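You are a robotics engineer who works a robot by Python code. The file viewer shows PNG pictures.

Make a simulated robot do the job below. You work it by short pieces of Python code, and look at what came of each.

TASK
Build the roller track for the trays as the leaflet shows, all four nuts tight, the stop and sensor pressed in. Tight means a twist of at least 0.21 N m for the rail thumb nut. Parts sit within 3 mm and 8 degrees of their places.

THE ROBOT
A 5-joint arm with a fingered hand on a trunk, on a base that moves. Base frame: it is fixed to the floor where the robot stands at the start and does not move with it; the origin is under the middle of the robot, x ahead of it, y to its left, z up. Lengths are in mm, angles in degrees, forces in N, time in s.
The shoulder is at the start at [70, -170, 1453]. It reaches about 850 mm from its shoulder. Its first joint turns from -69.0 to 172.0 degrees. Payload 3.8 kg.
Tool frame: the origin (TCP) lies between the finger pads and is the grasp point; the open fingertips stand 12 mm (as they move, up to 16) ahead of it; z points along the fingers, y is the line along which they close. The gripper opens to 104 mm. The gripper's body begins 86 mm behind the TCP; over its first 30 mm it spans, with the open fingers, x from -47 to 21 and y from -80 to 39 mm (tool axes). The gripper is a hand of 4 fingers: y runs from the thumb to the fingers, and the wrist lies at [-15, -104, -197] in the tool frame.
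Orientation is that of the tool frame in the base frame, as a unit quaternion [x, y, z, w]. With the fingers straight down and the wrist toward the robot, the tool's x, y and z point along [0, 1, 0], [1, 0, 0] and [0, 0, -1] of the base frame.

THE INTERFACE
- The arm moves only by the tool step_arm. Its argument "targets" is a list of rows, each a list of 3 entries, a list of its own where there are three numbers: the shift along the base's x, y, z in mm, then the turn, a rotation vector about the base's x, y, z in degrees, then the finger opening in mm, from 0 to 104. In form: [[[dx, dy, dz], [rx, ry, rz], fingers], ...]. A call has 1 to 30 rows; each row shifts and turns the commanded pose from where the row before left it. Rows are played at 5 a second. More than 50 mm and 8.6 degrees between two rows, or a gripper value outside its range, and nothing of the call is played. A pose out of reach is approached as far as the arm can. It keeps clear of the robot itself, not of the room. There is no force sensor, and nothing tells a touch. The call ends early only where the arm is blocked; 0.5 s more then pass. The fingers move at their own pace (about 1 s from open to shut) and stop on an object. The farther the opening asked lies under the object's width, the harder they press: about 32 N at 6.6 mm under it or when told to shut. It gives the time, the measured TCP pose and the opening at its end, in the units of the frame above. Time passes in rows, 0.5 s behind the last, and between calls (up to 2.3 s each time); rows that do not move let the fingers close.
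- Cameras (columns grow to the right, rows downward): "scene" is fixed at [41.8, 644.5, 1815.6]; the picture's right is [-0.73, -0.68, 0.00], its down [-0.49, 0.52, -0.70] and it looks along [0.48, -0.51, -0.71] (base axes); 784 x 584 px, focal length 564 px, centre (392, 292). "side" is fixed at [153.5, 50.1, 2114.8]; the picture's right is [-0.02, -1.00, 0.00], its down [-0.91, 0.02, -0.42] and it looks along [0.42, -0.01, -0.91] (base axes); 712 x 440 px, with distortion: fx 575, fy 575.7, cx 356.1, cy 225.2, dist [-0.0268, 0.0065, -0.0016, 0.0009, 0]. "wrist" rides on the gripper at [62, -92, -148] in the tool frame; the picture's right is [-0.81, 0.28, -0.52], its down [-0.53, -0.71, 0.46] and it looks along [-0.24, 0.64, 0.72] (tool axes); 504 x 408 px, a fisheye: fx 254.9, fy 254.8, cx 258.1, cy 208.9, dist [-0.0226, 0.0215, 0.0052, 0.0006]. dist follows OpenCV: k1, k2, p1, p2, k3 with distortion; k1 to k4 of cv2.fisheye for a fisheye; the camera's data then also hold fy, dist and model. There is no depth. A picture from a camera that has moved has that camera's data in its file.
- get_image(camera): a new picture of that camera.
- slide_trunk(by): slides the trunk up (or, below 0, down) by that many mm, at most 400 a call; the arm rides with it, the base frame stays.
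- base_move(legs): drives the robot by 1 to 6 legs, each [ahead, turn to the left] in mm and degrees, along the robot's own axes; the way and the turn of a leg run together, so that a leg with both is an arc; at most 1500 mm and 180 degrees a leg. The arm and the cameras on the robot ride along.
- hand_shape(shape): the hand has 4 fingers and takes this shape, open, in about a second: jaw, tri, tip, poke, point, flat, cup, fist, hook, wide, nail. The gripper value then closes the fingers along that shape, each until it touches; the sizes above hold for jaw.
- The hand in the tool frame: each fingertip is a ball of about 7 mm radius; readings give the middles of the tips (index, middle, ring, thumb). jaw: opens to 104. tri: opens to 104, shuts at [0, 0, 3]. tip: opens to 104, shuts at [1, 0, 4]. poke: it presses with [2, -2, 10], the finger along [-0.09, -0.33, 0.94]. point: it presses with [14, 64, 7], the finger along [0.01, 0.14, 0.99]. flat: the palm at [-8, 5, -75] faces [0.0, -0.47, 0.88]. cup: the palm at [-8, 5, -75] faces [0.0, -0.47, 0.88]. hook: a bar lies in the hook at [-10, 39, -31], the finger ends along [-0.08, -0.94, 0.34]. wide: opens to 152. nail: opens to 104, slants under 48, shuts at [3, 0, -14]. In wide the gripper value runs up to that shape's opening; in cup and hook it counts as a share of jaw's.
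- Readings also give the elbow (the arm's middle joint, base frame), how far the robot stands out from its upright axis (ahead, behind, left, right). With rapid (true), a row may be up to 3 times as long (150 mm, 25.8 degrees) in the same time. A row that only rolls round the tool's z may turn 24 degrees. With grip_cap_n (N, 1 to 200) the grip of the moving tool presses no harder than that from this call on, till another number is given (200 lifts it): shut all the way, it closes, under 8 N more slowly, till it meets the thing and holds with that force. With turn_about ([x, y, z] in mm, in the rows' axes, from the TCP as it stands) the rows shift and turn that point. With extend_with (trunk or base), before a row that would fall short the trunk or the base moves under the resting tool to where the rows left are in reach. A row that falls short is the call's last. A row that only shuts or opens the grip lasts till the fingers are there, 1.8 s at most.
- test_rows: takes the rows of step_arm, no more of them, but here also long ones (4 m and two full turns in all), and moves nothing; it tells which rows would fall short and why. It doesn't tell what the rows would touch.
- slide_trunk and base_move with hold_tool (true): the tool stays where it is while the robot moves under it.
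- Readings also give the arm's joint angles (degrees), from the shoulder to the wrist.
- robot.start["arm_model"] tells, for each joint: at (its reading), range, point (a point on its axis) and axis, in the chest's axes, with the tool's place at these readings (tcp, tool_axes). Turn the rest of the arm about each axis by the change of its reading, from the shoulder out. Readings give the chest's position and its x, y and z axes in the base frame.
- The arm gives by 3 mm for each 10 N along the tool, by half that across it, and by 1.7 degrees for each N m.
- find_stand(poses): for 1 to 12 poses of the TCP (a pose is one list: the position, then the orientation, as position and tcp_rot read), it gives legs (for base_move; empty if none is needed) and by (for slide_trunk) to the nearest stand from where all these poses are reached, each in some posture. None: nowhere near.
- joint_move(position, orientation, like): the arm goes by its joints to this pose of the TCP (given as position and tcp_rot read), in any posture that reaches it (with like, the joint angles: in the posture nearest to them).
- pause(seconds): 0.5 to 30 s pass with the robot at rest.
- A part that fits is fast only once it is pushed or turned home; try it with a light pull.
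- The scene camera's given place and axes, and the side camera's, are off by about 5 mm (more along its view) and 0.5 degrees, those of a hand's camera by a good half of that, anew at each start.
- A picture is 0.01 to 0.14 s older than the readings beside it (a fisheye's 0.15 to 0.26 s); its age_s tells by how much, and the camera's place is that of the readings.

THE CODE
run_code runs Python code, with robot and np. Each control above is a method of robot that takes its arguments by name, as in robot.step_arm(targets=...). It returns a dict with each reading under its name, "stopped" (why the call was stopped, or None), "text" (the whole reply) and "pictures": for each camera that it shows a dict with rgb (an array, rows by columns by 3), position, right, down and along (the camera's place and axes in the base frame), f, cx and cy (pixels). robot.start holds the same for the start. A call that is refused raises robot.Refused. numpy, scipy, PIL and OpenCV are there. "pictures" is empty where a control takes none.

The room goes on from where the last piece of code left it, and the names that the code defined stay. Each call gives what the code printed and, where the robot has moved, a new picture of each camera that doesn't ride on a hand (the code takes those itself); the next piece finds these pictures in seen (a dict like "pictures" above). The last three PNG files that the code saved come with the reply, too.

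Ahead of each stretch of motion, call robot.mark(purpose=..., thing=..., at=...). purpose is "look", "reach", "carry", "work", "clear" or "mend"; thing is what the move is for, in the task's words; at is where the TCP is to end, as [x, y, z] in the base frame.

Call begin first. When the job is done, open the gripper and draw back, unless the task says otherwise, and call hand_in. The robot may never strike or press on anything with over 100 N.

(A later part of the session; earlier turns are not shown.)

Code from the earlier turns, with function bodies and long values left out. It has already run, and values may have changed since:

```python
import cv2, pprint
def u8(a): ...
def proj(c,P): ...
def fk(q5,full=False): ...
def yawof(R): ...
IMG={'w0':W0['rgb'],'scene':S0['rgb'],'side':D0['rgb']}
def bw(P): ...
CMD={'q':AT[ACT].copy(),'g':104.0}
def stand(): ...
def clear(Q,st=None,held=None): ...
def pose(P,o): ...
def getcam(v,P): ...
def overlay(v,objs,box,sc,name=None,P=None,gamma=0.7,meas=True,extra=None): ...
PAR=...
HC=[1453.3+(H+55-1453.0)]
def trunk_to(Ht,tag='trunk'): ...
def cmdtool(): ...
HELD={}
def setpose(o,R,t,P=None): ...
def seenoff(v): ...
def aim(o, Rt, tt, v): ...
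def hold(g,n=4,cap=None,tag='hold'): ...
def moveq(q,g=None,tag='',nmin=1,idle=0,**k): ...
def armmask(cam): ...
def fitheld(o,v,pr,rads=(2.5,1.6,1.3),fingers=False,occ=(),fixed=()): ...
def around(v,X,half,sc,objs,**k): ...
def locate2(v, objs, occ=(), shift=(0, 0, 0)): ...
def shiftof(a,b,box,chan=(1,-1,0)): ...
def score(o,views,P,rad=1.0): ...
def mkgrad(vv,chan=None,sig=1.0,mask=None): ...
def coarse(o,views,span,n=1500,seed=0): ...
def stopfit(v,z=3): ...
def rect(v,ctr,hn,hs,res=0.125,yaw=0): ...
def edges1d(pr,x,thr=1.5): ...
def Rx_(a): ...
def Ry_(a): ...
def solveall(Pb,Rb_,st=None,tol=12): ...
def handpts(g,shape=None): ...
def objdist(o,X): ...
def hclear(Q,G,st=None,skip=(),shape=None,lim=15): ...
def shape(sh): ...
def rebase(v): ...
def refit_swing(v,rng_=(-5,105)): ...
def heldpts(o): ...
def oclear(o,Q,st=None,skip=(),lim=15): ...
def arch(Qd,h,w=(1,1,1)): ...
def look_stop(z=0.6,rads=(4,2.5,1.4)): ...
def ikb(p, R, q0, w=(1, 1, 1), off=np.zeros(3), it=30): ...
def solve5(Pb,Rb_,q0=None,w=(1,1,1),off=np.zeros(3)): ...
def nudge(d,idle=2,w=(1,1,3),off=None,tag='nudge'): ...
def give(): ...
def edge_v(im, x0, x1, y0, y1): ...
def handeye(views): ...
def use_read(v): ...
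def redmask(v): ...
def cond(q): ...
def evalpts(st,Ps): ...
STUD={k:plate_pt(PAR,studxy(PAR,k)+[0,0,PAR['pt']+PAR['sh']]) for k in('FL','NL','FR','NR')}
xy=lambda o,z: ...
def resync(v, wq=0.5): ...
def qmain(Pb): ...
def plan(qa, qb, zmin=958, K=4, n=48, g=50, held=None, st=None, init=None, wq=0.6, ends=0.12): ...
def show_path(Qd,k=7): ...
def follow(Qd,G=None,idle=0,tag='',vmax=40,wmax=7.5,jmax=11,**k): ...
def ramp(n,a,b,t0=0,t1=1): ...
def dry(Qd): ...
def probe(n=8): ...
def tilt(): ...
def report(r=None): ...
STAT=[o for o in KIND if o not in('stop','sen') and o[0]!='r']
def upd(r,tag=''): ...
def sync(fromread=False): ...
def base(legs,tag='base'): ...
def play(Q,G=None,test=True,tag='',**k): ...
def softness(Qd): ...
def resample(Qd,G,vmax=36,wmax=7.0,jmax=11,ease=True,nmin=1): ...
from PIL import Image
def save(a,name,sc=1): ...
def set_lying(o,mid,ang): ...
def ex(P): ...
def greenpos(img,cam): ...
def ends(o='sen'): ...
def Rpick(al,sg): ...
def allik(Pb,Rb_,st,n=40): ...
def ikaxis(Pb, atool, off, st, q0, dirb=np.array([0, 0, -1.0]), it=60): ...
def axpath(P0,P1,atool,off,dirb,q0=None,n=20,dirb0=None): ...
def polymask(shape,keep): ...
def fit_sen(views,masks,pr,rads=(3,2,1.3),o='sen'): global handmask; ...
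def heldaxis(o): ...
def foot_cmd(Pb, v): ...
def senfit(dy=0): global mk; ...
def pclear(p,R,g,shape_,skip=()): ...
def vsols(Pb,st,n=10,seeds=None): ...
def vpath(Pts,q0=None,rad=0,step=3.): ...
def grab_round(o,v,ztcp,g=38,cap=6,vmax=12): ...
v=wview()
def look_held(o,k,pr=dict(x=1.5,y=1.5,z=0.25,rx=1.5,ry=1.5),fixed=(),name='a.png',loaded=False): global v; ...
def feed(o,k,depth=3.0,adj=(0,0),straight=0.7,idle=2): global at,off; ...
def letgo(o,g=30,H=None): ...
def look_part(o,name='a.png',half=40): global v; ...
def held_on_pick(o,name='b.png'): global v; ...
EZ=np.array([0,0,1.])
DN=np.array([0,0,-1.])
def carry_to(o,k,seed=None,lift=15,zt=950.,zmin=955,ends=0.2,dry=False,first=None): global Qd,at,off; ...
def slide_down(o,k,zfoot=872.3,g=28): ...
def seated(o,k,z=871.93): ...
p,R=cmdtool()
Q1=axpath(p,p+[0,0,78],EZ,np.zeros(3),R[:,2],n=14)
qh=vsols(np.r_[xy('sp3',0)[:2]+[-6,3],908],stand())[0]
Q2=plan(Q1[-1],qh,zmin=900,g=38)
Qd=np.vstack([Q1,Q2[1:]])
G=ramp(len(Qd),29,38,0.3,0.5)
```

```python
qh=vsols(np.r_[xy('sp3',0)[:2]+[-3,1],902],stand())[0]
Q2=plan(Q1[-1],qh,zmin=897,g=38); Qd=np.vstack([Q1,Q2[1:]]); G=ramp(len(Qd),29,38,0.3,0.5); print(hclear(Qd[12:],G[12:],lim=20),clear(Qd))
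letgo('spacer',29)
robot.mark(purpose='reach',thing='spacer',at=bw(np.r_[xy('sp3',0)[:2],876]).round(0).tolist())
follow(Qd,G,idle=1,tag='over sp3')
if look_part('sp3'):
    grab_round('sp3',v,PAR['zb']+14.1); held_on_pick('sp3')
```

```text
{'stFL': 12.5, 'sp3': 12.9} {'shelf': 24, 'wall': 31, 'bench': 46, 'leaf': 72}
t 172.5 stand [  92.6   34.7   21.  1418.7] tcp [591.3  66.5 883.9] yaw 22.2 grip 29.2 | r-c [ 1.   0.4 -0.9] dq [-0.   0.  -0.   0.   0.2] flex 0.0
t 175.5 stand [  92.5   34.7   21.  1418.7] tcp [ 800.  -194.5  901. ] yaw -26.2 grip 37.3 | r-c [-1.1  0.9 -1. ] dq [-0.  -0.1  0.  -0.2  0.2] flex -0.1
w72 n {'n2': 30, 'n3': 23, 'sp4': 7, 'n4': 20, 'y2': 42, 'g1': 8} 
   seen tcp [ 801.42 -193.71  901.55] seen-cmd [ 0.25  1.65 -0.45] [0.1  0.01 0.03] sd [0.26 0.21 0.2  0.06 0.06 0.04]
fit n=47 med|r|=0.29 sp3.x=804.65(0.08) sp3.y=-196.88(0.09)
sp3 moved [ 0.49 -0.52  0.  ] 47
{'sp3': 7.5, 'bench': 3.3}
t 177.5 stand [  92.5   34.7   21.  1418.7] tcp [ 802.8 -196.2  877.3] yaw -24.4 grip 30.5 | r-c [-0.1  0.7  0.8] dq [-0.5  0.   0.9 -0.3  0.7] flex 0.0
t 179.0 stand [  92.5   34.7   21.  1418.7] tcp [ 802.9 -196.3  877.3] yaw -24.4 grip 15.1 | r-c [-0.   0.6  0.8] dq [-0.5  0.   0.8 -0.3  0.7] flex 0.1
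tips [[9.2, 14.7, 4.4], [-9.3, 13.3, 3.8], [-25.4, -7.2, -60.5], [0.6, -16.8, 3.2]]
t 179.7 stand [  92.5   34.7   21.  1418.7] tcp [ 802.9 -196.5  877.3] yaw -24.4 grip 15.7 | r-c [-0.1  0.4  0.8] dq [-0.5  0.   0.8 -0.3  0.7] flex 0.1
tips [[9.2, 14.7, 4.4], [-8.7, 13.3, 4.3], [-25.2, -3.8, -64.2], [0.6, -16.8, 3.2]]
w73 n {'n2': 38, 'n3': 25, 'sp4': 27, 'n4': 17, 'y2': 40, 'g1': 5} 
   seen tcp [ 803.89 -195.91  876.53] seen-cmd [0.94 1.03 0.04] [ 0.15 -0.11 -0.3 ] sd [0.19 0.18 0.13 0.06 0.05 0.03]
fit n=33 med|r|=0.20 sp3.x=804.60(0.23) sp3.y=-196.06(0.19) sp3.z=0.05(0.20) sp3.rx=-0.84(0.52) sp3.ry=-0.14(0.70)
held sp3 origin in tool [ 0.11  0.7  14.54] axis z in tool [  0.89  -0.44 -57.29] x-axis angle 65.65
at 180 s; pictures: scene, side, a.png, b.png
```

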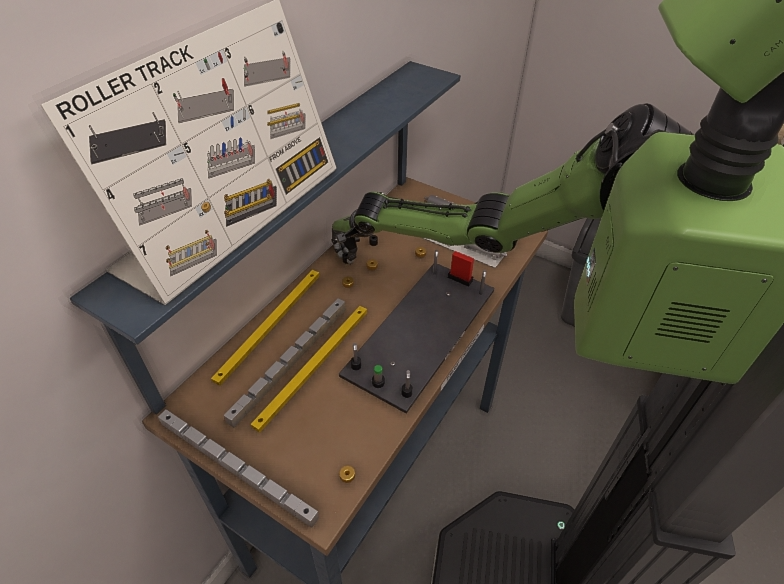

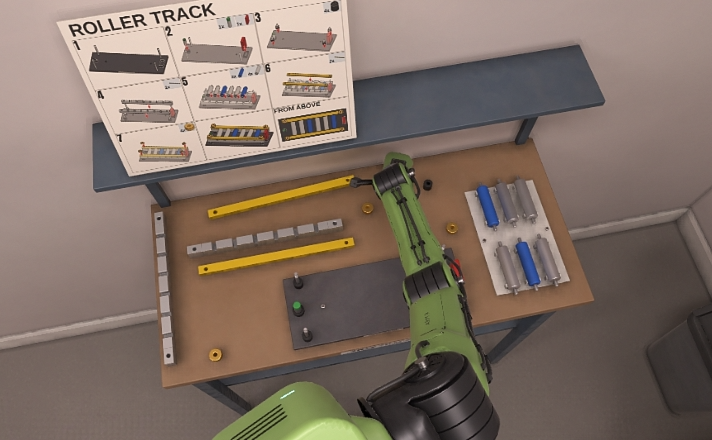

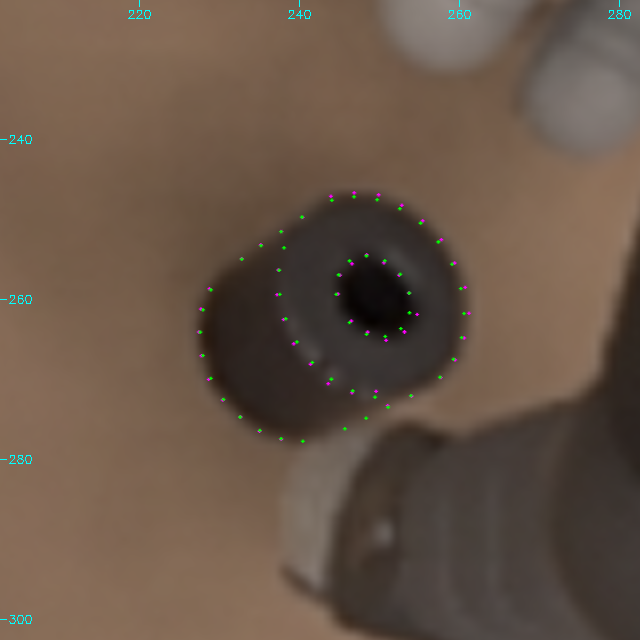

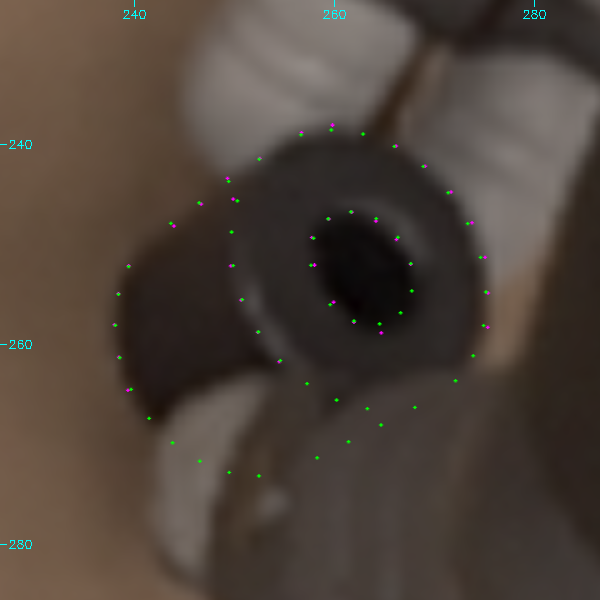

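```python
at,off=heldaxis('sp3')
qb=vsols(np.r_[STUD['FR'][:2],886],stand()); print(qb)
try:
    Qs=axpath(np.r_[STUD['FR'][:2],872.],np.r_[STUD['FR'][:2],955.],EZ,off,DN,q0=qb[0],n=12)
    for q in Qs: print(q.round(),'yaw %.0f'%(yawof(fk(q)[1])+21),hclear(q,27,skip=('sp3','stFR','plate','bench'),lim=20),softness([q]).round(2))
except AssertionError as e: print(e)
```

```text
[array([-15.87,  37.92,  98.1 , -70.3 ,  79.27]), array([  11.14,   28.18,   72.49, -110.76,  129.63])]
(np.float64(0.9090909090909092), array([   5.84,   33.16,   93.84, -120.25,  116.92]))
at 180 s; pictures: none, as the robot has not moved
```

```python
robot.mark(purpose='carry',thing='spacer',at=bw(np.r_[STUD['FR'][:2],886]).round(0).tolist())
p,R=cmdtool()
Qd=vpath([p+[-4,0,22],[690,-235,905]],rad=15); print(hclear(Qd[4:],18,skip=('sp3',),lim=25),oclear('sp3',Qd[4:],lim=25),clear(Qd),clear(Qd[-1],np.r_[stand()[:3],1487]))
follow(Qd,tag='out')
trunk_to(1487)
carry_to('sp3','FR',lift=0.01,zmin=952,seed=[-16,38,98,-70,79])
look_held('sp3','FR')
```

```text
{'n3': 13.4, 'bench': 16.4} {'n3': 10.1, 'bench': 12.8} {'shelf': 31, 'wall': 28, 'bench': 38, 'leaf': 80} {'shelf': 56, 'leaf': 87}
t 181.4 stand [  92.5   34.7   21.  1418.7] tcp [ 690.6 -235.3  905.4] yaw -39.2 grip 15.7 | r-c [ 0.6 -0.3  0.4] dq [-0.1  0.2  0.5 -0.2  0.4] flex 0.0
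t 182.8 stand [  92.4   34.5   21.  1487. ] tcp [ 691.4 -235.7  971.9] yaw -39.2 grip 15.3 | r-c [ 1.4 -0.7 -1.4] dq [-0.   0.1  0.4 -0.4  0.2] flex -0.1
[[690, -235, 973], [686, -236, 973], [671, -241, 972], [657, -246, 971], [642, -250, 971], [630, -254, 970], [615, -258, 970], [601, -263, 970], [592, -265, 964]]
[-15.  38. 100. -75.  82.] {'stFR': 13.3} {'stFR': 8.4} {'shelf': 56, 'leaf': 87} soft 1.10
t 184.2 stand [  92.4   34.5   21.  1487. ] tcp [ 592.  -263.9  965.2] yaw -47.6 grip 15.3 | r-c [-0.2  1.1  0.7] dq [-0.1  0.2  0.7 -0.6  0.3] flex -0.2
w74 n {'plate': 18, 'slot': 35, 'scR': 10, 'stFR': 8, 'stNR': 31, 'n2': 43, 'n3': 44, 'sp4': 50, 'n4': 38, 'y1': 9, 'y2': 20, 'stop': 30} 
   seen tcp [ 592.03 -264.82  965.07] seen-cmd [-0.16  0.24  0.53] [ 0.06 -0.16 -0.11] sd [0.2  0.24 0.12 0.04 0.04 0.02]
fit n=34 med|r|=0.14 sp3.x=592.34(0.20) sp3.y=-265.32(0.27) sp3.z=88.66(0.24) sp3.rx=-1.11(0.68) sp3.ry=0.76(0.75)
held sp3 origin in tool [-0.16  0.56 14.47] axis z in tool [  1.47  -0.25 -57.28] x-axis angle 65.65
   foot - stud [-0.41  0.18  5.76] moved in hand [-0.29 -0.08  0.06] tilt [0.8 1.1] give 0.7
at 184 s; pictures: scene, side, a.png
```

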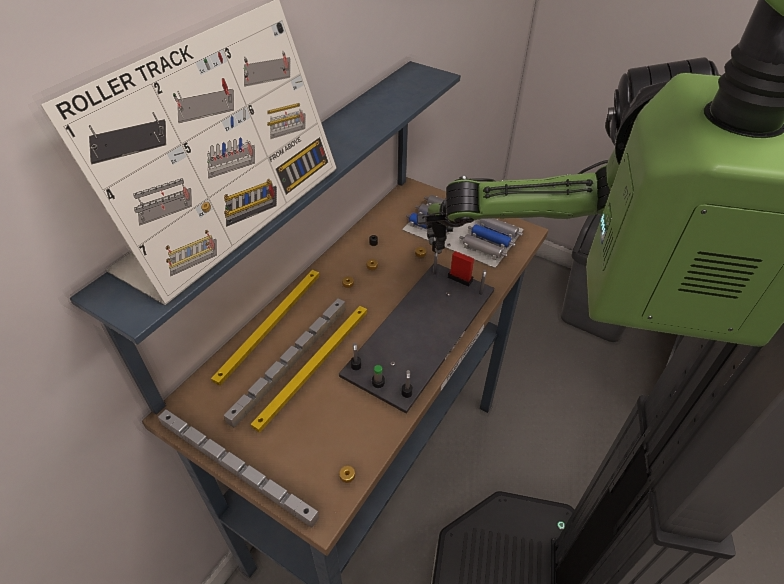

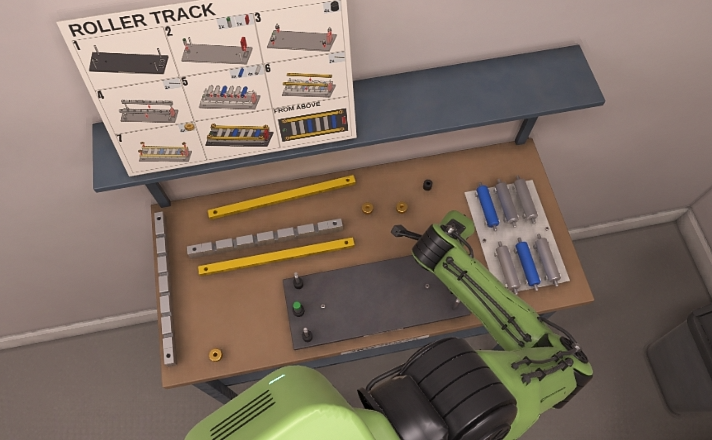

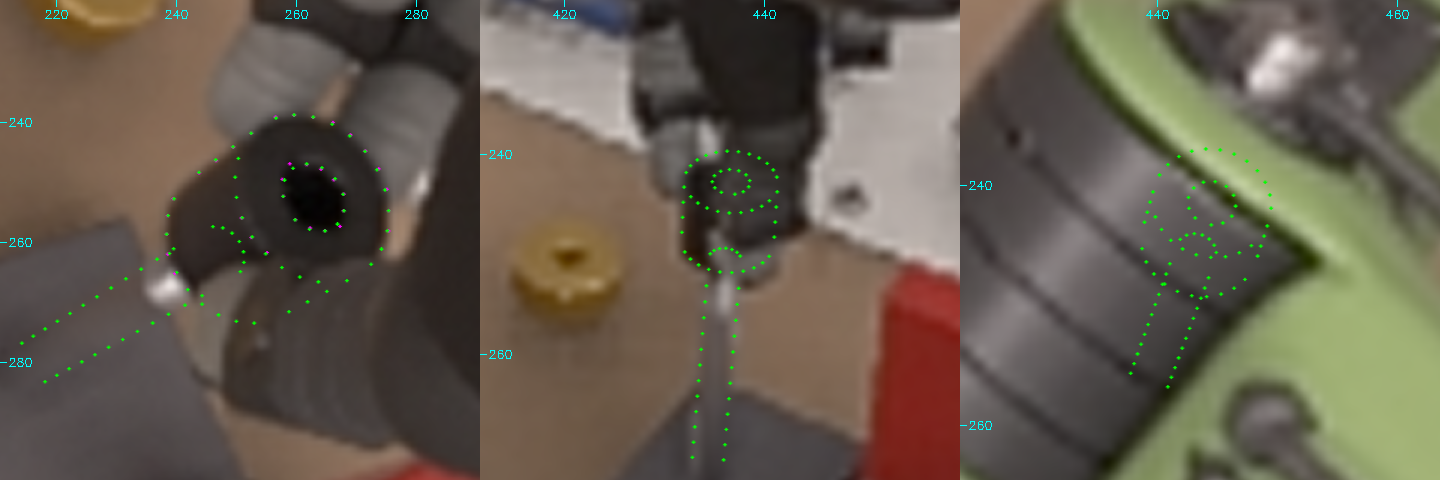

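```python
def on_stud(o,k,min_depth=3.0):
    z=pose(PAR,o)[1][2]; return z<STUD[k][2]-min_depth and abs(tilt())<0.55 and seenoff(v)[0][2]<2.2
feed('sp3','FR',depth=6,straight=0.0)
look_held('sp3','FR',pr=dict(x=1.5,y=1.5,z=1.0,rx=2.5,ry=2.5),loaded=True,name='b.png')
if on_stud('sp3','FR'): slide_down('sp3','FR',zfoot=871.5)
```

```text
t 185.9 stand [  92.4   34.5   21.  1487. ] tcp [ 593.5 -264.6  953.8] yaw -43.8 grip 15.3 | r-c [0.9 0.6 1. ] dq [-0.1  0.1  0.6 -0.7  0.4] flex -0.1
w75 n {'plate': 22, 'slot': 34, 'scR': 10, 'stFR': 6, 'stNR': 28, 'n2': 43, 'n3': 43, 'sp4': 50, 'n4': 40, 'y1': 9, 'y2': 23, 'stop': 30} 
   seen tcp [ 592.99 -264.33  953.33] seen-cmd [0.4  0.95 0.55] [ 0.04 -0.07 -0.29] sd [0.2  0.26 0.12 0.05 0.04 0.02]
fit n=33 med|r|=0.17 sp3.x=593.07(0.28) sp3.y=-264.32(0.53) sp3.z=77.56(0.66) sp3.rx=-1.15(0.73) sp3.ry=1.76(0.87)
held sp3 origin in tool [ 0.04  0.06 13.83] axis z in tool [  2.12   0.4  -57.26] x-axis angle 65.67
   foot - stud [ 0.32  1.19 -5.34] moved in hand [-0.22  0.49  0.64] tilt [1.8 1.2] give 1.0
{'plate': 1.6, 'stop': 7.7, 'stFR': 10.0, 'bench': 11.6}
t 187.3 stand [  92.3   34.8   21.  1419. ] tcp [ 592.3 -264.1  888.6] yaw -43.8 grip 15.6 | r-c [-0.3  1.2  3.8] dq [-0.1  0.1  0.6 -0.7  0.4] flex 0.4
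w76 n {'plate': 18, 'slot': 22, 'scR': 10, 'stNR': 13, 'n2': 39, 'n3': 41, 'sp4': 51, 'n4': 26, 'y2': 13, 'stop': 30} 
   seen tcp [ 593.12 -264.03  887.47] seen-cmd [0.53 1.25 2.69] [ 0.1  -0.22 -0.29] sd [0.16 0.13 0.09 0.03 0.04 0.02]
fit n=23 med|r|=0.10 sp3.x=593.35(0.41) sp3.y=-263.91(0.72) sp3.z=12.92(1.03) sp3.rx=-0.64(0.77) sp3.ry=-0.81(1.12)
held sp3 origin in tool [ 0.2   0.09 12.61] axis z in tool [  0.11  -1.03 -57.29] x-axis angle 65.64
   foot - stud [  0.6    1.6  -69.98] moved in hand [0.12 0.09 1.22] tilt [-0.8  0.6] give 3.8
[ 593.35 -263.91  874.86]
at 187 s; pictures: scene, side, b.png, a.png
```

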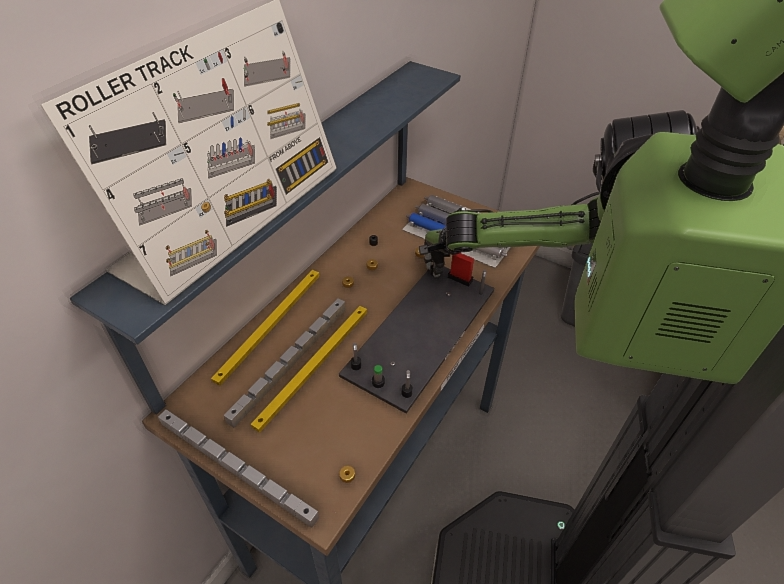

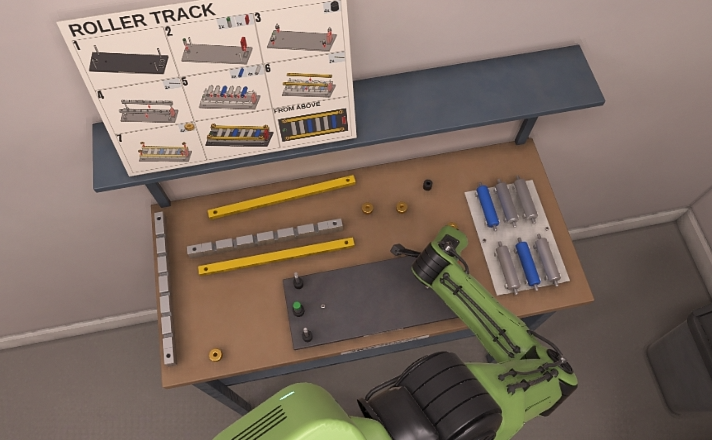

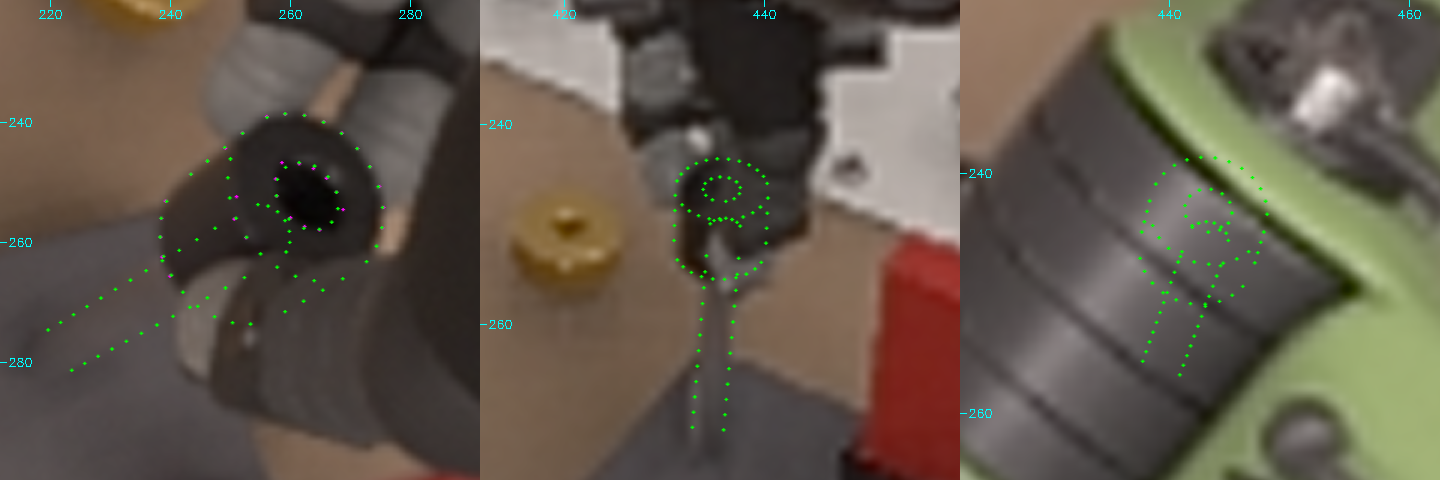

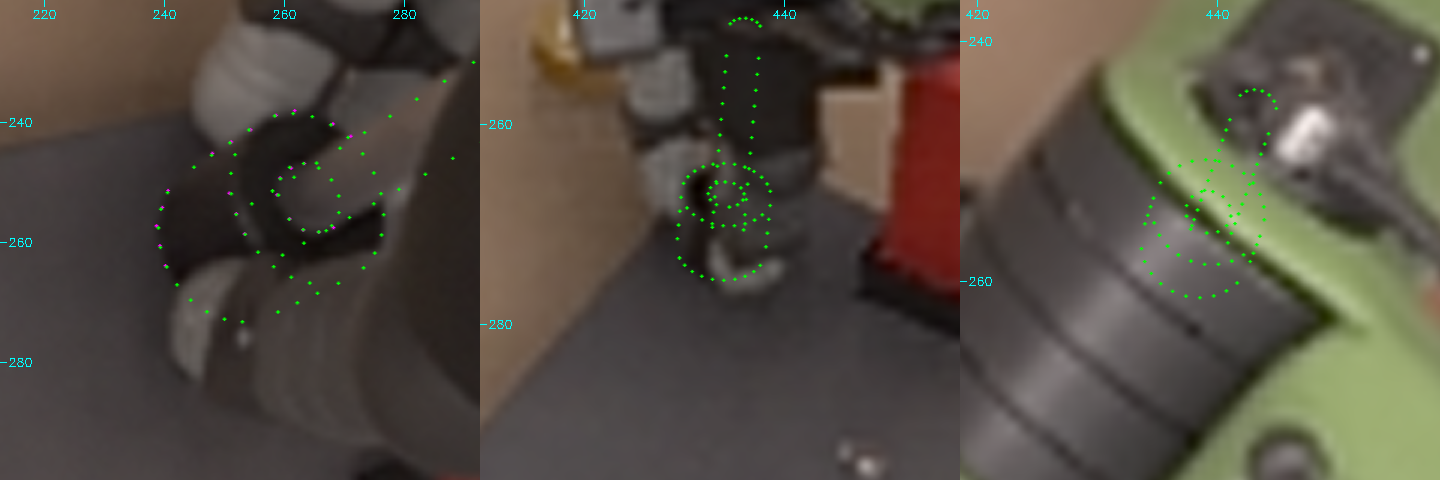

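```python
seated('sp3','FR')
p,R=cmdtool(); T=np.r_[xy('sp4',0)[:2]+[-3,2],902]
for up in(45,55,62):
    try:
        Qd=vpath([p+[0,0,up],p+[22,18,up+8],p+[70,10,up],T],rad=14); G=ramp(len(Qd),29,38,0.4,0.6)
        print(up,Qd[:,3].min().round(),hclear(Qd[8:],G[8:],lim=20),clear(Qd),softness(Qd).min())
    except RuntimeError as e: print(up,e)
```

```text
45 -91.0 {'stop': 8.4, 'stFR': 9.1, 'sp3': 12.0, 'sp4': 13.4} {'shelf': 26, 'wall': 58, 'bench': 46} 0.9755492426865471
55 -96.0 {'stop': 8.6, 'stFR': 8.1, 'sp3': 12.4, 'sp4': 14.1} {'shelf': 26, 'wall': 58, 'bench': 46} 0.9755492486314365
62 -100.0 {'stop': 8.2, 'stFR': 7.4, 'sp3': 11.4, 'sp4': 14.4} {'shelf': 26, 'wall': 58, 'bench': 46} 0.9755492601224858
at 187 s; pictures: none, as the robot has not moved
```

```python
up=60; Qd=vpath([p+[0,0,up],p+[22,10,up+10],p+[70,5,up],T],rad=14); G=ramp(len(Qd),29,38,0.4,0.6); print(Qd[:,3].min().round(),hclear(Qd[8:],G[8:],lim=20),clear(Qd))
letgo('spacer',29)
robot.mark(purpose='reach',thing='spacer',at=bw(np.r_[xy('sp4',0)[:2],876]).round(0).tolist())
follow(Qd,G,idle=1,tag='over sp4',vmax=30)
if look_part('sp4'):
    grab_round('sp4',v,PAR['zb']+14.1); held_on_pick('sp4')
```

```text
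-100.0 {'stop': 8.3, 'stFR': 9.9, 'sp3': 11.8, 'sp4': 14.4} {'shelf': 26, 'wall': 58, 'bench': 46}
t 188.8 stand [  92.4   34.9   21.  1419. ] tcp [ 592.5 -266.2  887.4] yaw -43.8 grip 28.9 | r-c [ 0.  -1.2  2.6] dq [ 0.   0.   0.3 -0.5  0.3] flex 0.1
t 191.9 stand [  92.4   34.9   21.  1419. ] tcp [ 784.5 -285.5  902.4] yaw -42.2 grip 36.5 | r-c [ 2.8 -0.4  0.4] dq [ 0.2 -0.  -0.  -0.2  0.2] flex 0.0
w77 n {'n2': 17, 'n3': 28, 'n4': 30, 'y2': 6} 
   seen tcp [ 783.23 -284.38  900.33] seen-cmd [ 1.54  0.65 -1.67] [ 0.07 -0.07  0.09] sd [0.27 0.23 0.21 0.07 0.06 0.05]
fit n=46 med|r|=0.16 sp4.x=784.56(0.08) sp4.y=-286.31(0.08)
sp4 moved [0.03 0.89 0.  ] 46
{'sp4': 6.9, 'bench': 4.5}
t 193.8 stand [  92.4   34.9   21.  1419. ] tcp [ 782.7 -284.3  878.1] yaw -39.1 grip 29.7 | r-c [0.6 0.7 0.4] dq [-0.2 -0.   0.9 -0.8  0.4] flex 0.0
t 195.3 stand [  92.4   34.9   21.  1419. ] tcp [ 782.6 -284.4  877.9] yaw -39.1 grip 14.6 | r-c [0.5 0.6 0.2] dq [-0.2 -0.   0.8 -0.8  0.4] flex 0.0
tips [[9.0, 12.2, 4.2], [-9.4, 14.3, 3.6], [-24.3, -6.6, -61.4], [0.3, -16.5, 3.2]]
t 195.7 stand [  92.4   34.9   21.  1419. ] tcp [ 782.7 -284.4  877.9] yaw -39.1 grip 14.5 | r-c [0.6 0.6 0.2] dq [-0.2 -0.   0.9 -0.8  0.4] flex 0.0
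tips [[9.0, 12.2, 4.2], [-9.4, 14.3, 3.6], [-25.0, -6.6, -63.4], [0.3, -16.5, 3.2]]
w78 n {'n2': 21, 'n3': 36, 'n4': 38, 'y2': 6} 
   seen tcp [ 783.65 -283.95  877.27] seen-cmd [ 1.59  1.08 -0.45] [ 0.03 -0.03  0.11] sd [0.22 0.18 0.17 0.07 0.06 0.05]
fit n=30 med|r|=0.26 sp4.x=782.45(0.22) sp4.y=-284.43(0.22) sp4.z=0.01(0.20) sp4.rx=0.64(0.65) sp4.ry=-0.28(0.76)
held sp4 origin in tool [-1.15 -0.64 15.31] axis z in tool [ -0.64   0.19 -57.29] x-axis angle 51.32
at 196 s; pictures: scene, side, a.png, b.png
```

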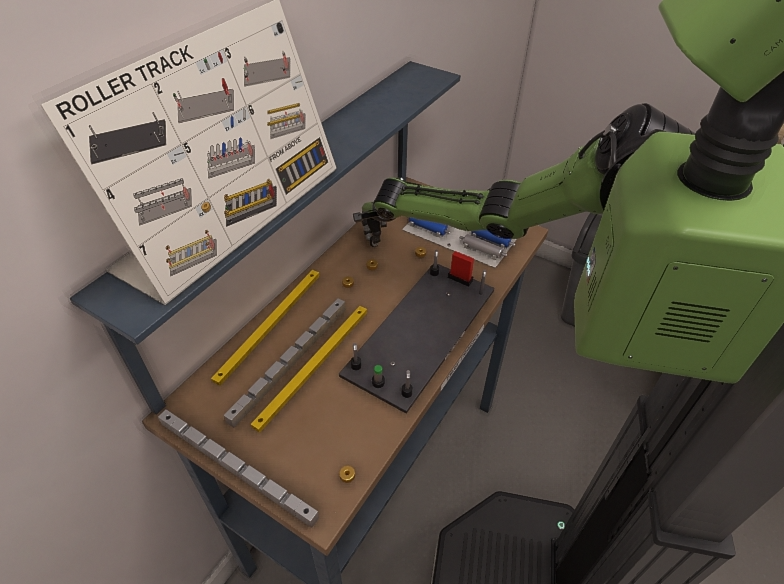

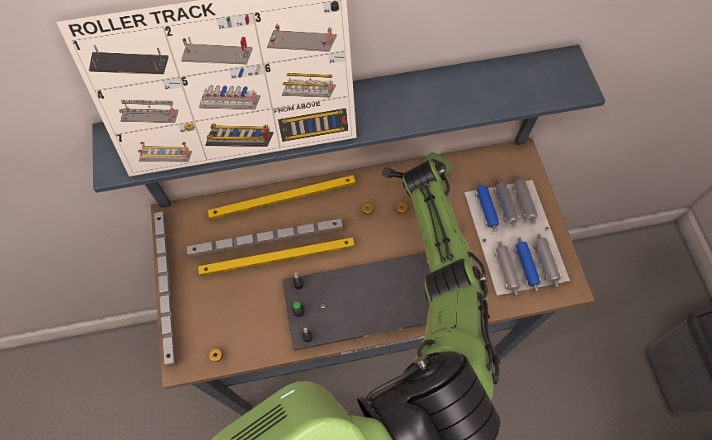

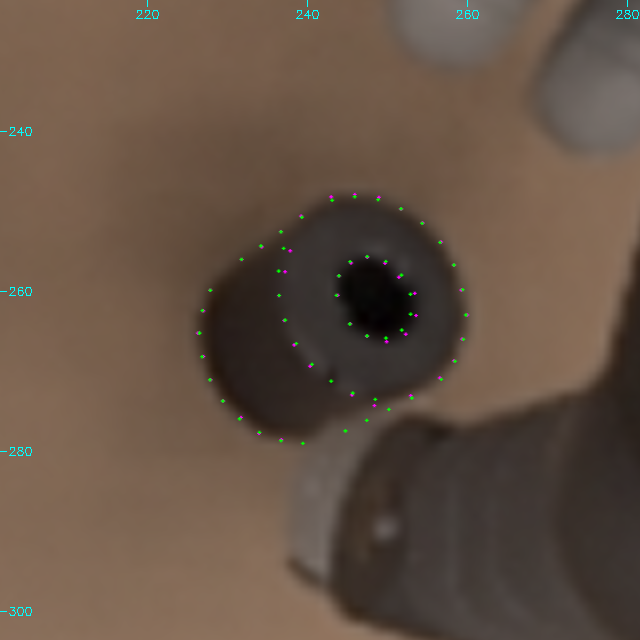

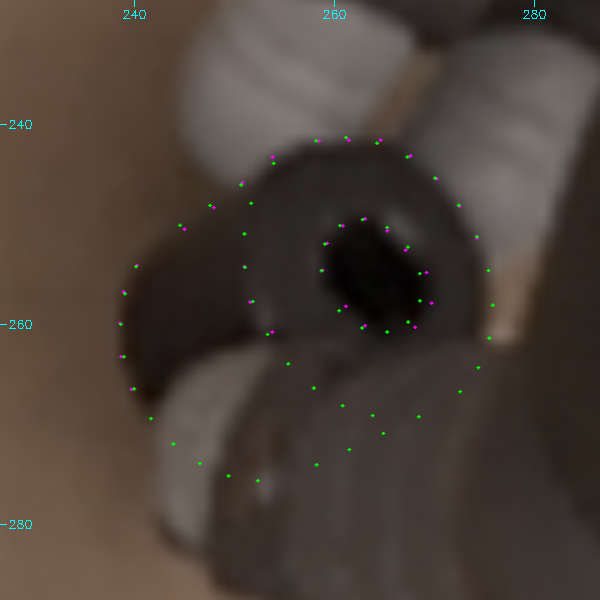

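```python
robot.mark(purpose='carry',thing='spacer',at=bw(np.r_[STUD['NR'][:2],886]).round(0).tolist())
p,R=cmdtool(); print(vsols(np.r_[STUD['NR'][:2],965],np.r_[stand()[:3],1487]))
Qd=vpath([p+[-4,0,22],[675,-275,906]],rad=15); print(hclear(Qd[4:],18,skip=('sp4',),lim=25),oclear('sp4',Qd[4:],lim=25),clear(Qd),clear(Qd[-1],np.r_[stand()[:3],1487]))
follow(Qd,tag='out')
trunk_to(1487)
carry_to('sp4','NR',lift=0.01,zmin=957,seed=[-20,32,108,-108,124],dry=True,ends=0.08)
print(Qd[::6].round())
```

```text
[array([-56.59,  67.62, 102.87,  -5.08,  57.81]), array([ -19.77,   32.03,  108.68, -108.53,  123.93])]
{'n4': 22.5, 'bench': 17.6} {'n4': 23.0, 'bench': 13.3} {'shelf': 33, 'wall': 56, 'bench': 39} {'shelf': 48}
t 197.4 stand [  92.4   34.9   21.  1419. ] tcp [ 674.7 -274.9  908.2] yaw -52.3 grip 14.4 | r-c [-0.3  0.1  2.2] dq [-0.4  0.2  0.8 -0.4  0.7] flex -0.1
t 198.7 stand [  92.4   35.    21.  1487. ] tcp [ 674.6 -274.2  974.5] yaw -52.3 grip 14.4 | r-c [-0.4  0.8  0.5] dq [-0.3  0.2  0.9 -0.7  0.6] flex 0.0
[[675, -275, 974], [667, -275, 974], [637, -275, 973], [607, -274, 973], [577, -273, 973], [550, -272, 973], [520, -270, 973], [488, -268, 972], [470, -266, 965]]
[ -20.   32.  109. -108.  123.] {'stNR': 13.2} {'stop': 11.3, 'stFR': 13.3, 'stNR': 8.6} {'shelf': 48} soft 1.19
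[[   2.   36.   84.  -75.   75.]
 [   1.   36.   85.  -77.   77.]
 [  -2.   36.   89.  -81.   83.]
 [  -6.   36.   93.  -86.   90.]
 [  -9.   36.   97.  -91.   96.]
 [ -11.   36.  100.  -95.  102.]
 [ -14.   35.  104.  -99.  108.]
 [ -17.   35.  107. -103.  114.]
 [ -19.   34.  109. -107.  119.]
 [ -20.   32.  109. -108.  123.]]
at 199 s; pictures: scene, side
```

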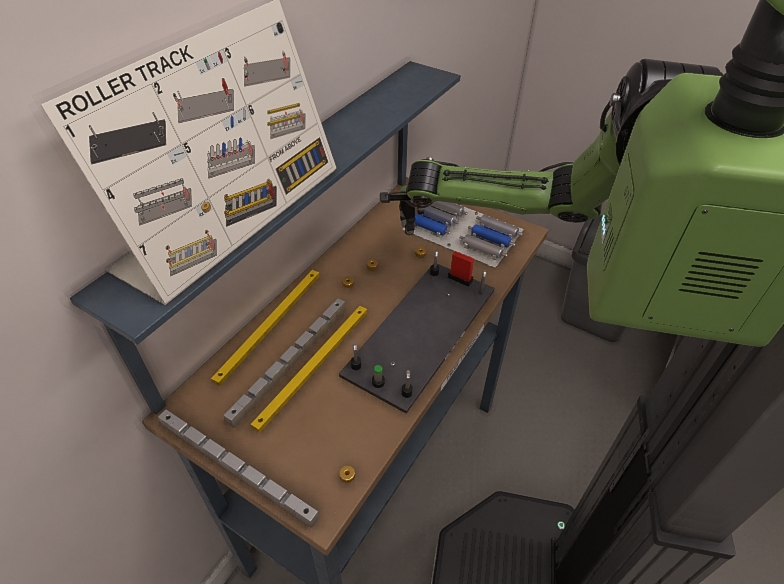

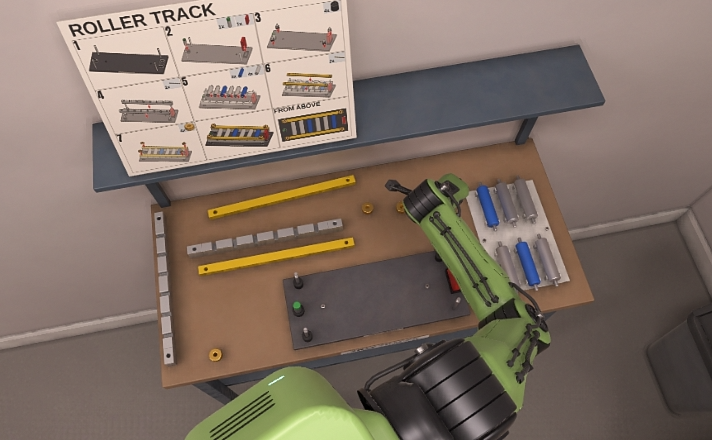

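```python
follow(Qd,idle=2,tag='over NR')
look_held('sp4','NR')
overlay(v,STAT+['rN1','rN2','rN3','rF1','rF2','rF3'],(0,0,504,408),2,'b.png',meas=False)
```

```text
t 201.0 stand [  92.4   35.    21.  1487. ] tcp [ 469.7 -267.5  965.8] yaw -96.8 grip 14.4 | r-c [-0.4 -1.4  0.5] dq [-0.1  0.3  0.7 -0.7  0.2] flex 0.1
w79 n {'plate': 30, 'slot': 34, 'scR': 10, 'stFR': 25, 'stNR': 20, 'n4': 37, 'stop': 52, 'sp3': 34} 
   seen tcp [ 470.95 -265.86  966.68] seen-cmd [0.94 0.28 1.37] [-0.03 -0.06 -0.06] sd [0.21 0.22 0.18 0.06 0.06 0.04]
fit n=28 med|r|=0.17 sp4.x=469.90(0.19) sp4.y=-265.08(0.29) sp4.z=89.45(0.24) sp4.rx=-0.38(1.03) sp4.ry=-0.94(0.67)
held sp4 origin in tool [-1.15 -0.66 15.29] axis z in tool [ -0.91  -0.25 -57.29] x-axis angle 51.32
   foot - stud [0.95 0.29 6.55] moved in hand [0.   0.02 0.02] tilt [-0.9  0.4] give 0.5
at 201 s; pictures: scene, side, a.png, b.png
```

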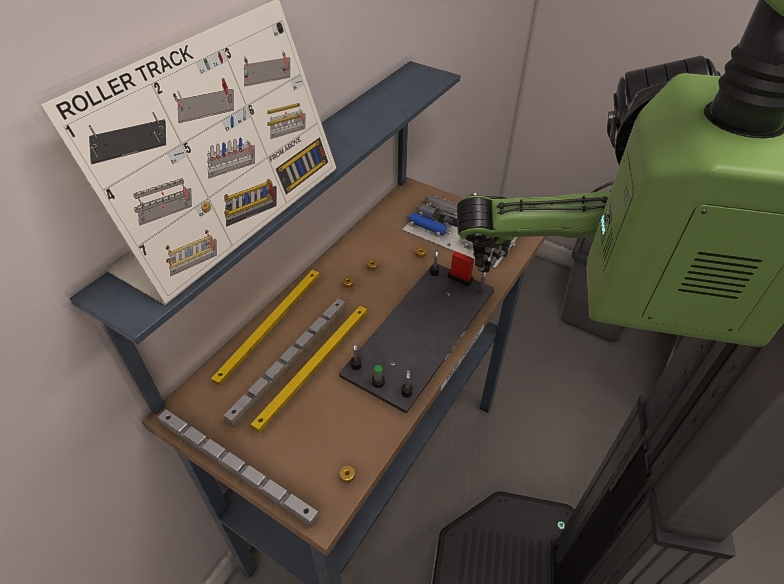

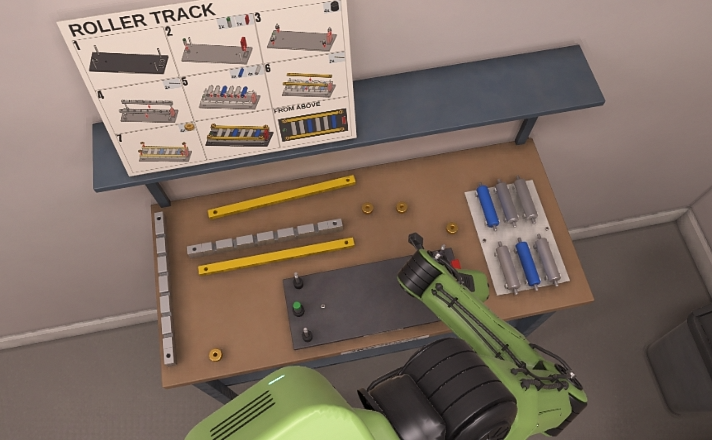

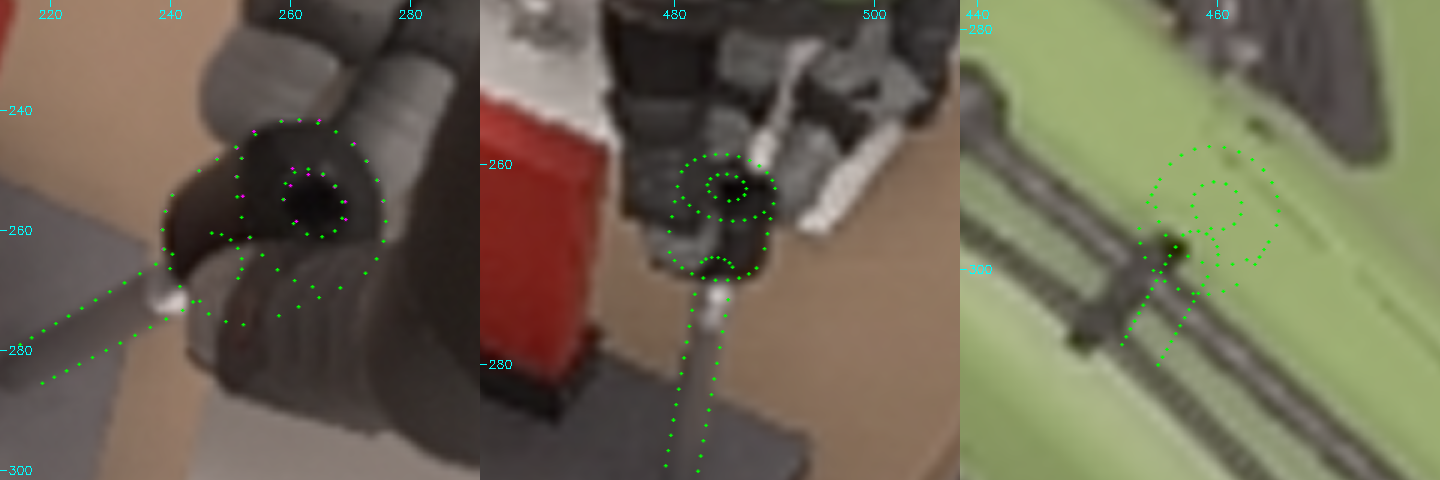

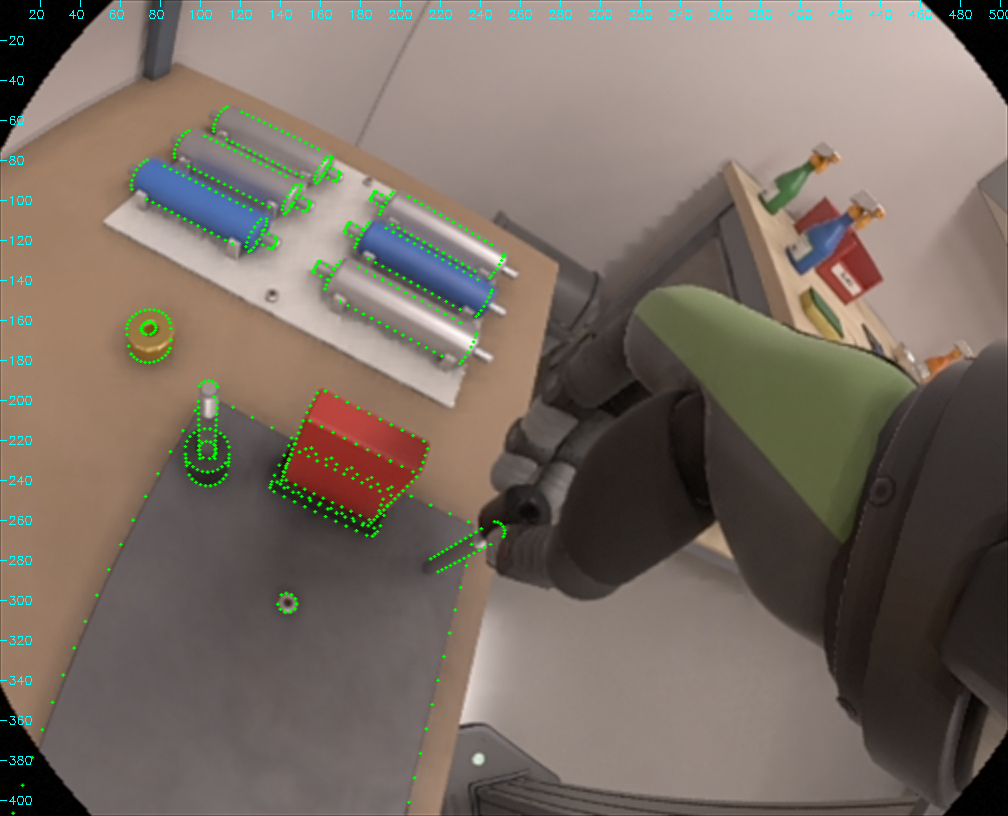

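```python
VROLL=[v]
feed('sp4','NR',depth=6,straight=0.0)
look_held('sp4','NR',pr=dict(x=1.5,y=1.5,z=1.0,rx=2.5,ry=2.5),loaded=True,name='b.png'); VROLL.append(v)
if on_stud('sp4','NR'): slide_down('sp4','NR',zfoot=871.5); VROLL.append(v)
```

```text
t 202.7 stand [  92.4   35.    21.  1487. ] tcp [ 468.  -264.8  953.9] yaw -100.5 grip 14.5 | r-c [-1.   1.8  1.1] dq [-0.1  0.1  0.7 -0.7  0.1] flex 0.0
w80 n {'plate': 27, 'slot': 34, 'scR': 10, 'stFR': 25, 'stNR': 17, 'n4': 41, 'stop': 51, 'sp3': 32} 
   seen tcp [ 469.68 -265.56  953.86] seen-cmd [0.68 0.96 1.11] [-0.05 -0.12 -0.01] sd [0.24 0.24 0.2  0.07 0.07 0.04]
fit n=25 med|r|=0.18 sp4.x=469.21(0.38) sp4.y=-264.44(0.53) sp4.z=77.01(0.76) sp4.rx=-0.99(1.32) sp4.ry=-2.41(0.84)
held sp4 origin in tool [-0.7  -1.01 14.92] axis z in tool [ -2.41  -0.57 -57.25] x-axis angle 51.34
   foot - stud [ 0.26  0.94 -5.89] moved in hand [0.5  0.26 0.37] tilt [-2.4  1. ] give 1.1
{'plate': 2.2, 'stNR': 8.6, 'bench': 12.2}
t 204.0 stand [  92.3   35.    21.  1419.6] tcp [ 470.2 -266.4  889.2] yaw -100.6 grip 14.4 | r-c [1.2 0.1 3.9] dq [ 0.   0.1  0.7 -0.8 -0. ] flex 0.2
w81 n {'plate': 14, 'slot': 36, 'scR': 10, 'stFR': 26, 'n4': 33, 'stop': 49, 'sp3': 33} 
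   seen tcp [ 470.31 -265.24  887.96] seen-cmd [1.31 1.28 2.64] [-0.05 -0.25  0.16] sd [0.17 0.2  0.15 0.08 0.07 0.04]
fit n=27 med|r|=0.37 sp4.x=469.57(0.54) sp4.y=-264.93(0.74) sp4.z=11.63(1.07) sp4.rx=-0.08(1.34) sp4.ry=-1.43(1.21)
held sp4 origin in tool [-0.86 -0.15 14.38] axis z in tool [ -1.15   0.11 -57.29] x-axis angle 51.32
   foot - stud [  0.62   0.44 -71.27] moved in hand [-0.31 -0.82  0.53] tilt [-1.4  0.1] give 3.9
[ 469.57 -264.93  873.57]
at 204 s; pictures: scene, side, b.png, a.png
```

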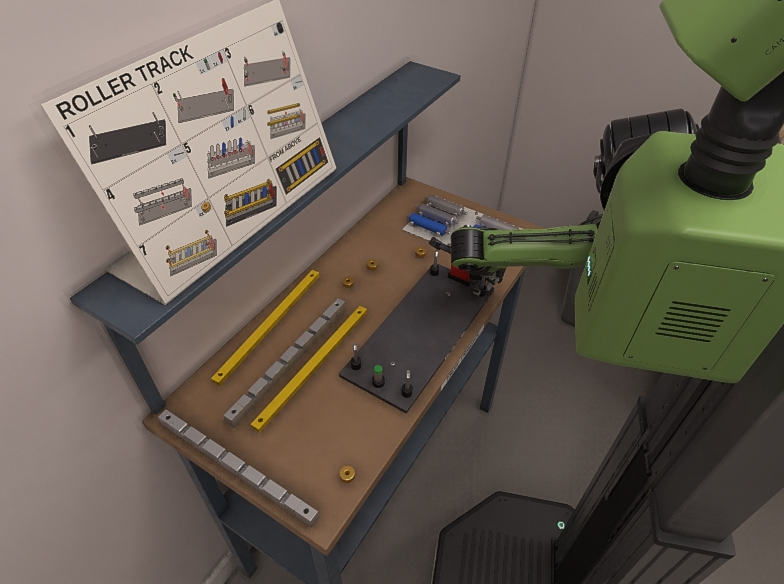

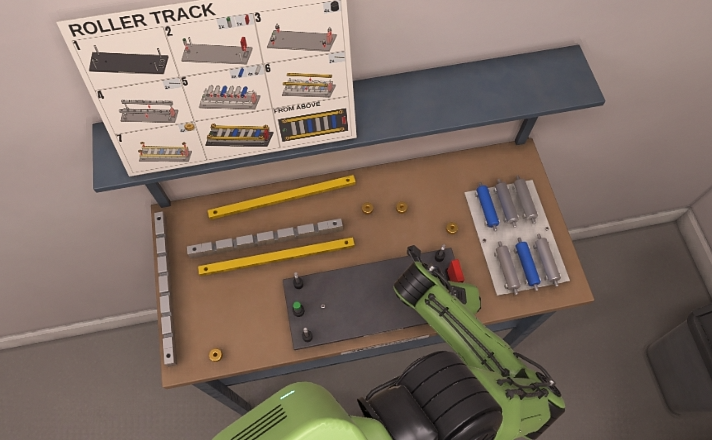

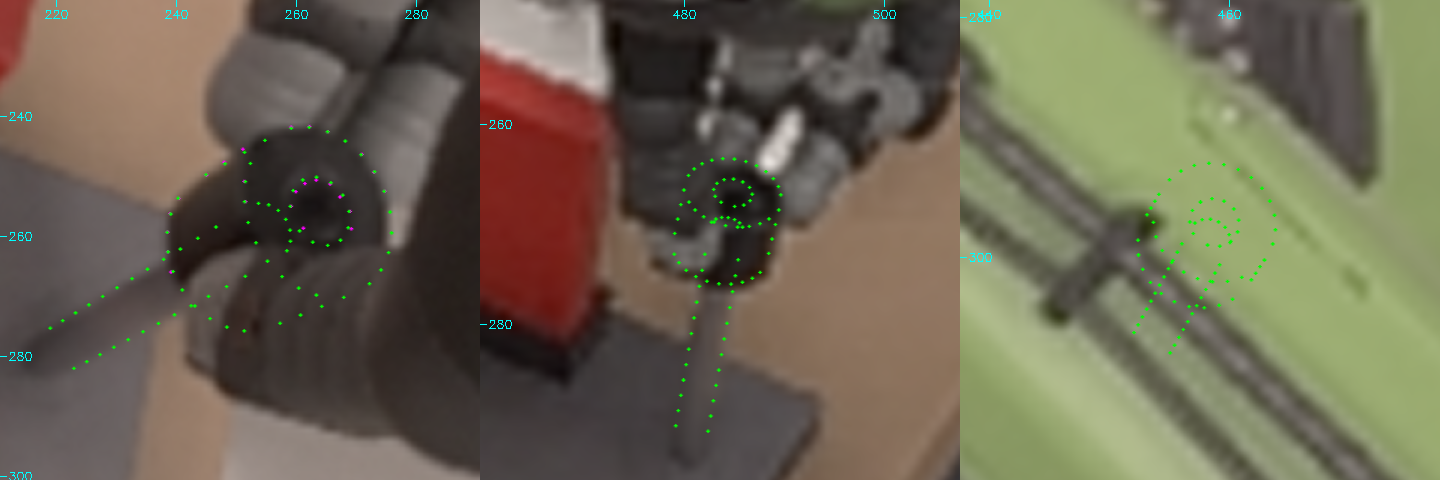

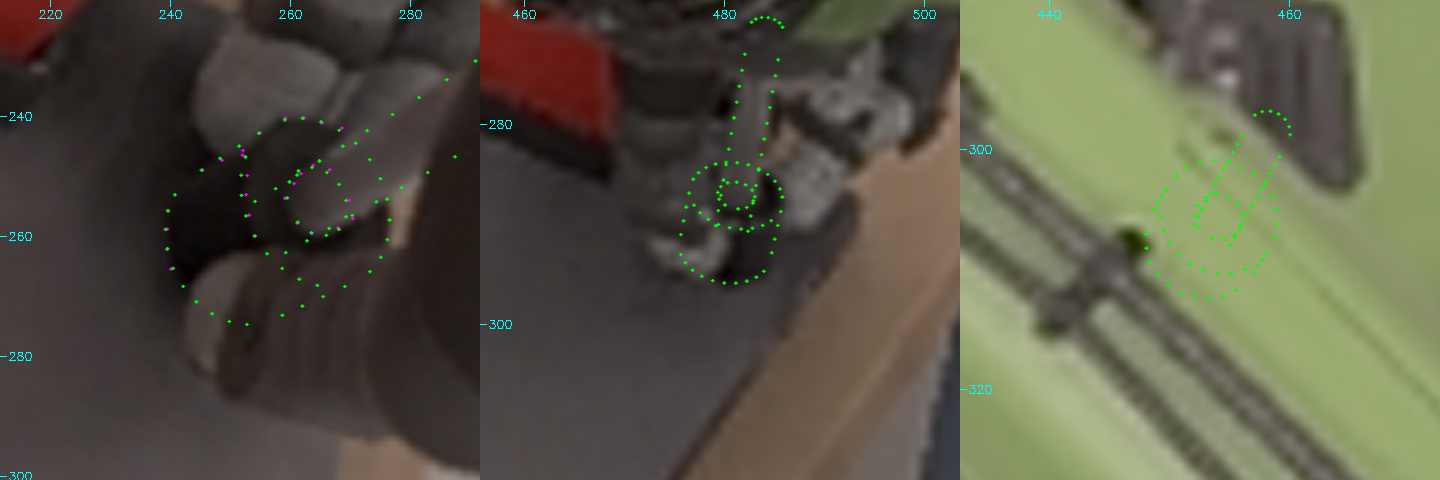

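```python
seated('sp4','NR'); letgo('spacer',29,1487)
def strip(vn,o,z,hw=16,res=0.25):
    R,t=pose(PAR,o); c=getcam(vn,PAR); u=np.arange(-195,195,res); w=np.arange(-hw,hw,res)
    X=t+np.array([0,0,z])+u[None,:,None]*R[:,1]+w[:,None,None]*R[:,0]; uv=proj(c,X.reshape(-1,3)).reshape(len(w),len(u),2).astype(np.float32)
    return cv2.remap(IMG[vn].astype(np.float32),uv[...,0],uv[...,1],cv2.INTER_CUBIC)
rows=[strip(k,o,27.1) for k,o in(('w59','g1'),('w68','g1'),('w66','g1'),('side_free1','g1'),('scene_free1','g1'),('w59','g2'),('w61','g2'),('side_free1','g2'),('scene_free1','g2'))]
im=u8(np.vstack(rows)).copy()
for x in range(-180,181,20): X_=int((x+195)*4); cv2.line(im,(X_,0),(X_,8),(0,255,255),1); cv2.putText(im,str(x),(X_-12,20),0,0.4,(0,255,255),1)
Image.fromarray(im).save('a.png')
```

```text
t 205.4 stand [  92.3   35.    21.  1419.6] tcp [ 470.4 -265.3  885.9] yaw -100.6 grip 29.5 | r-c [1.5 1.2 0.6] dq [ 0.   0.   0.3 -0.4 -0. ] flex 0.1
t 206.8 stand [  92.4   34.9   21.  1487. ] tcp [ 470.  -266.8  954.3] yaw -100.4 grip 29.5 | r-c [ 1.1 -0.2  1.5] dq [ 0.   0.1  0.8 -0.9 -0. ] flex -0.1
at 207 s; pictures: scene, side, a.png
```

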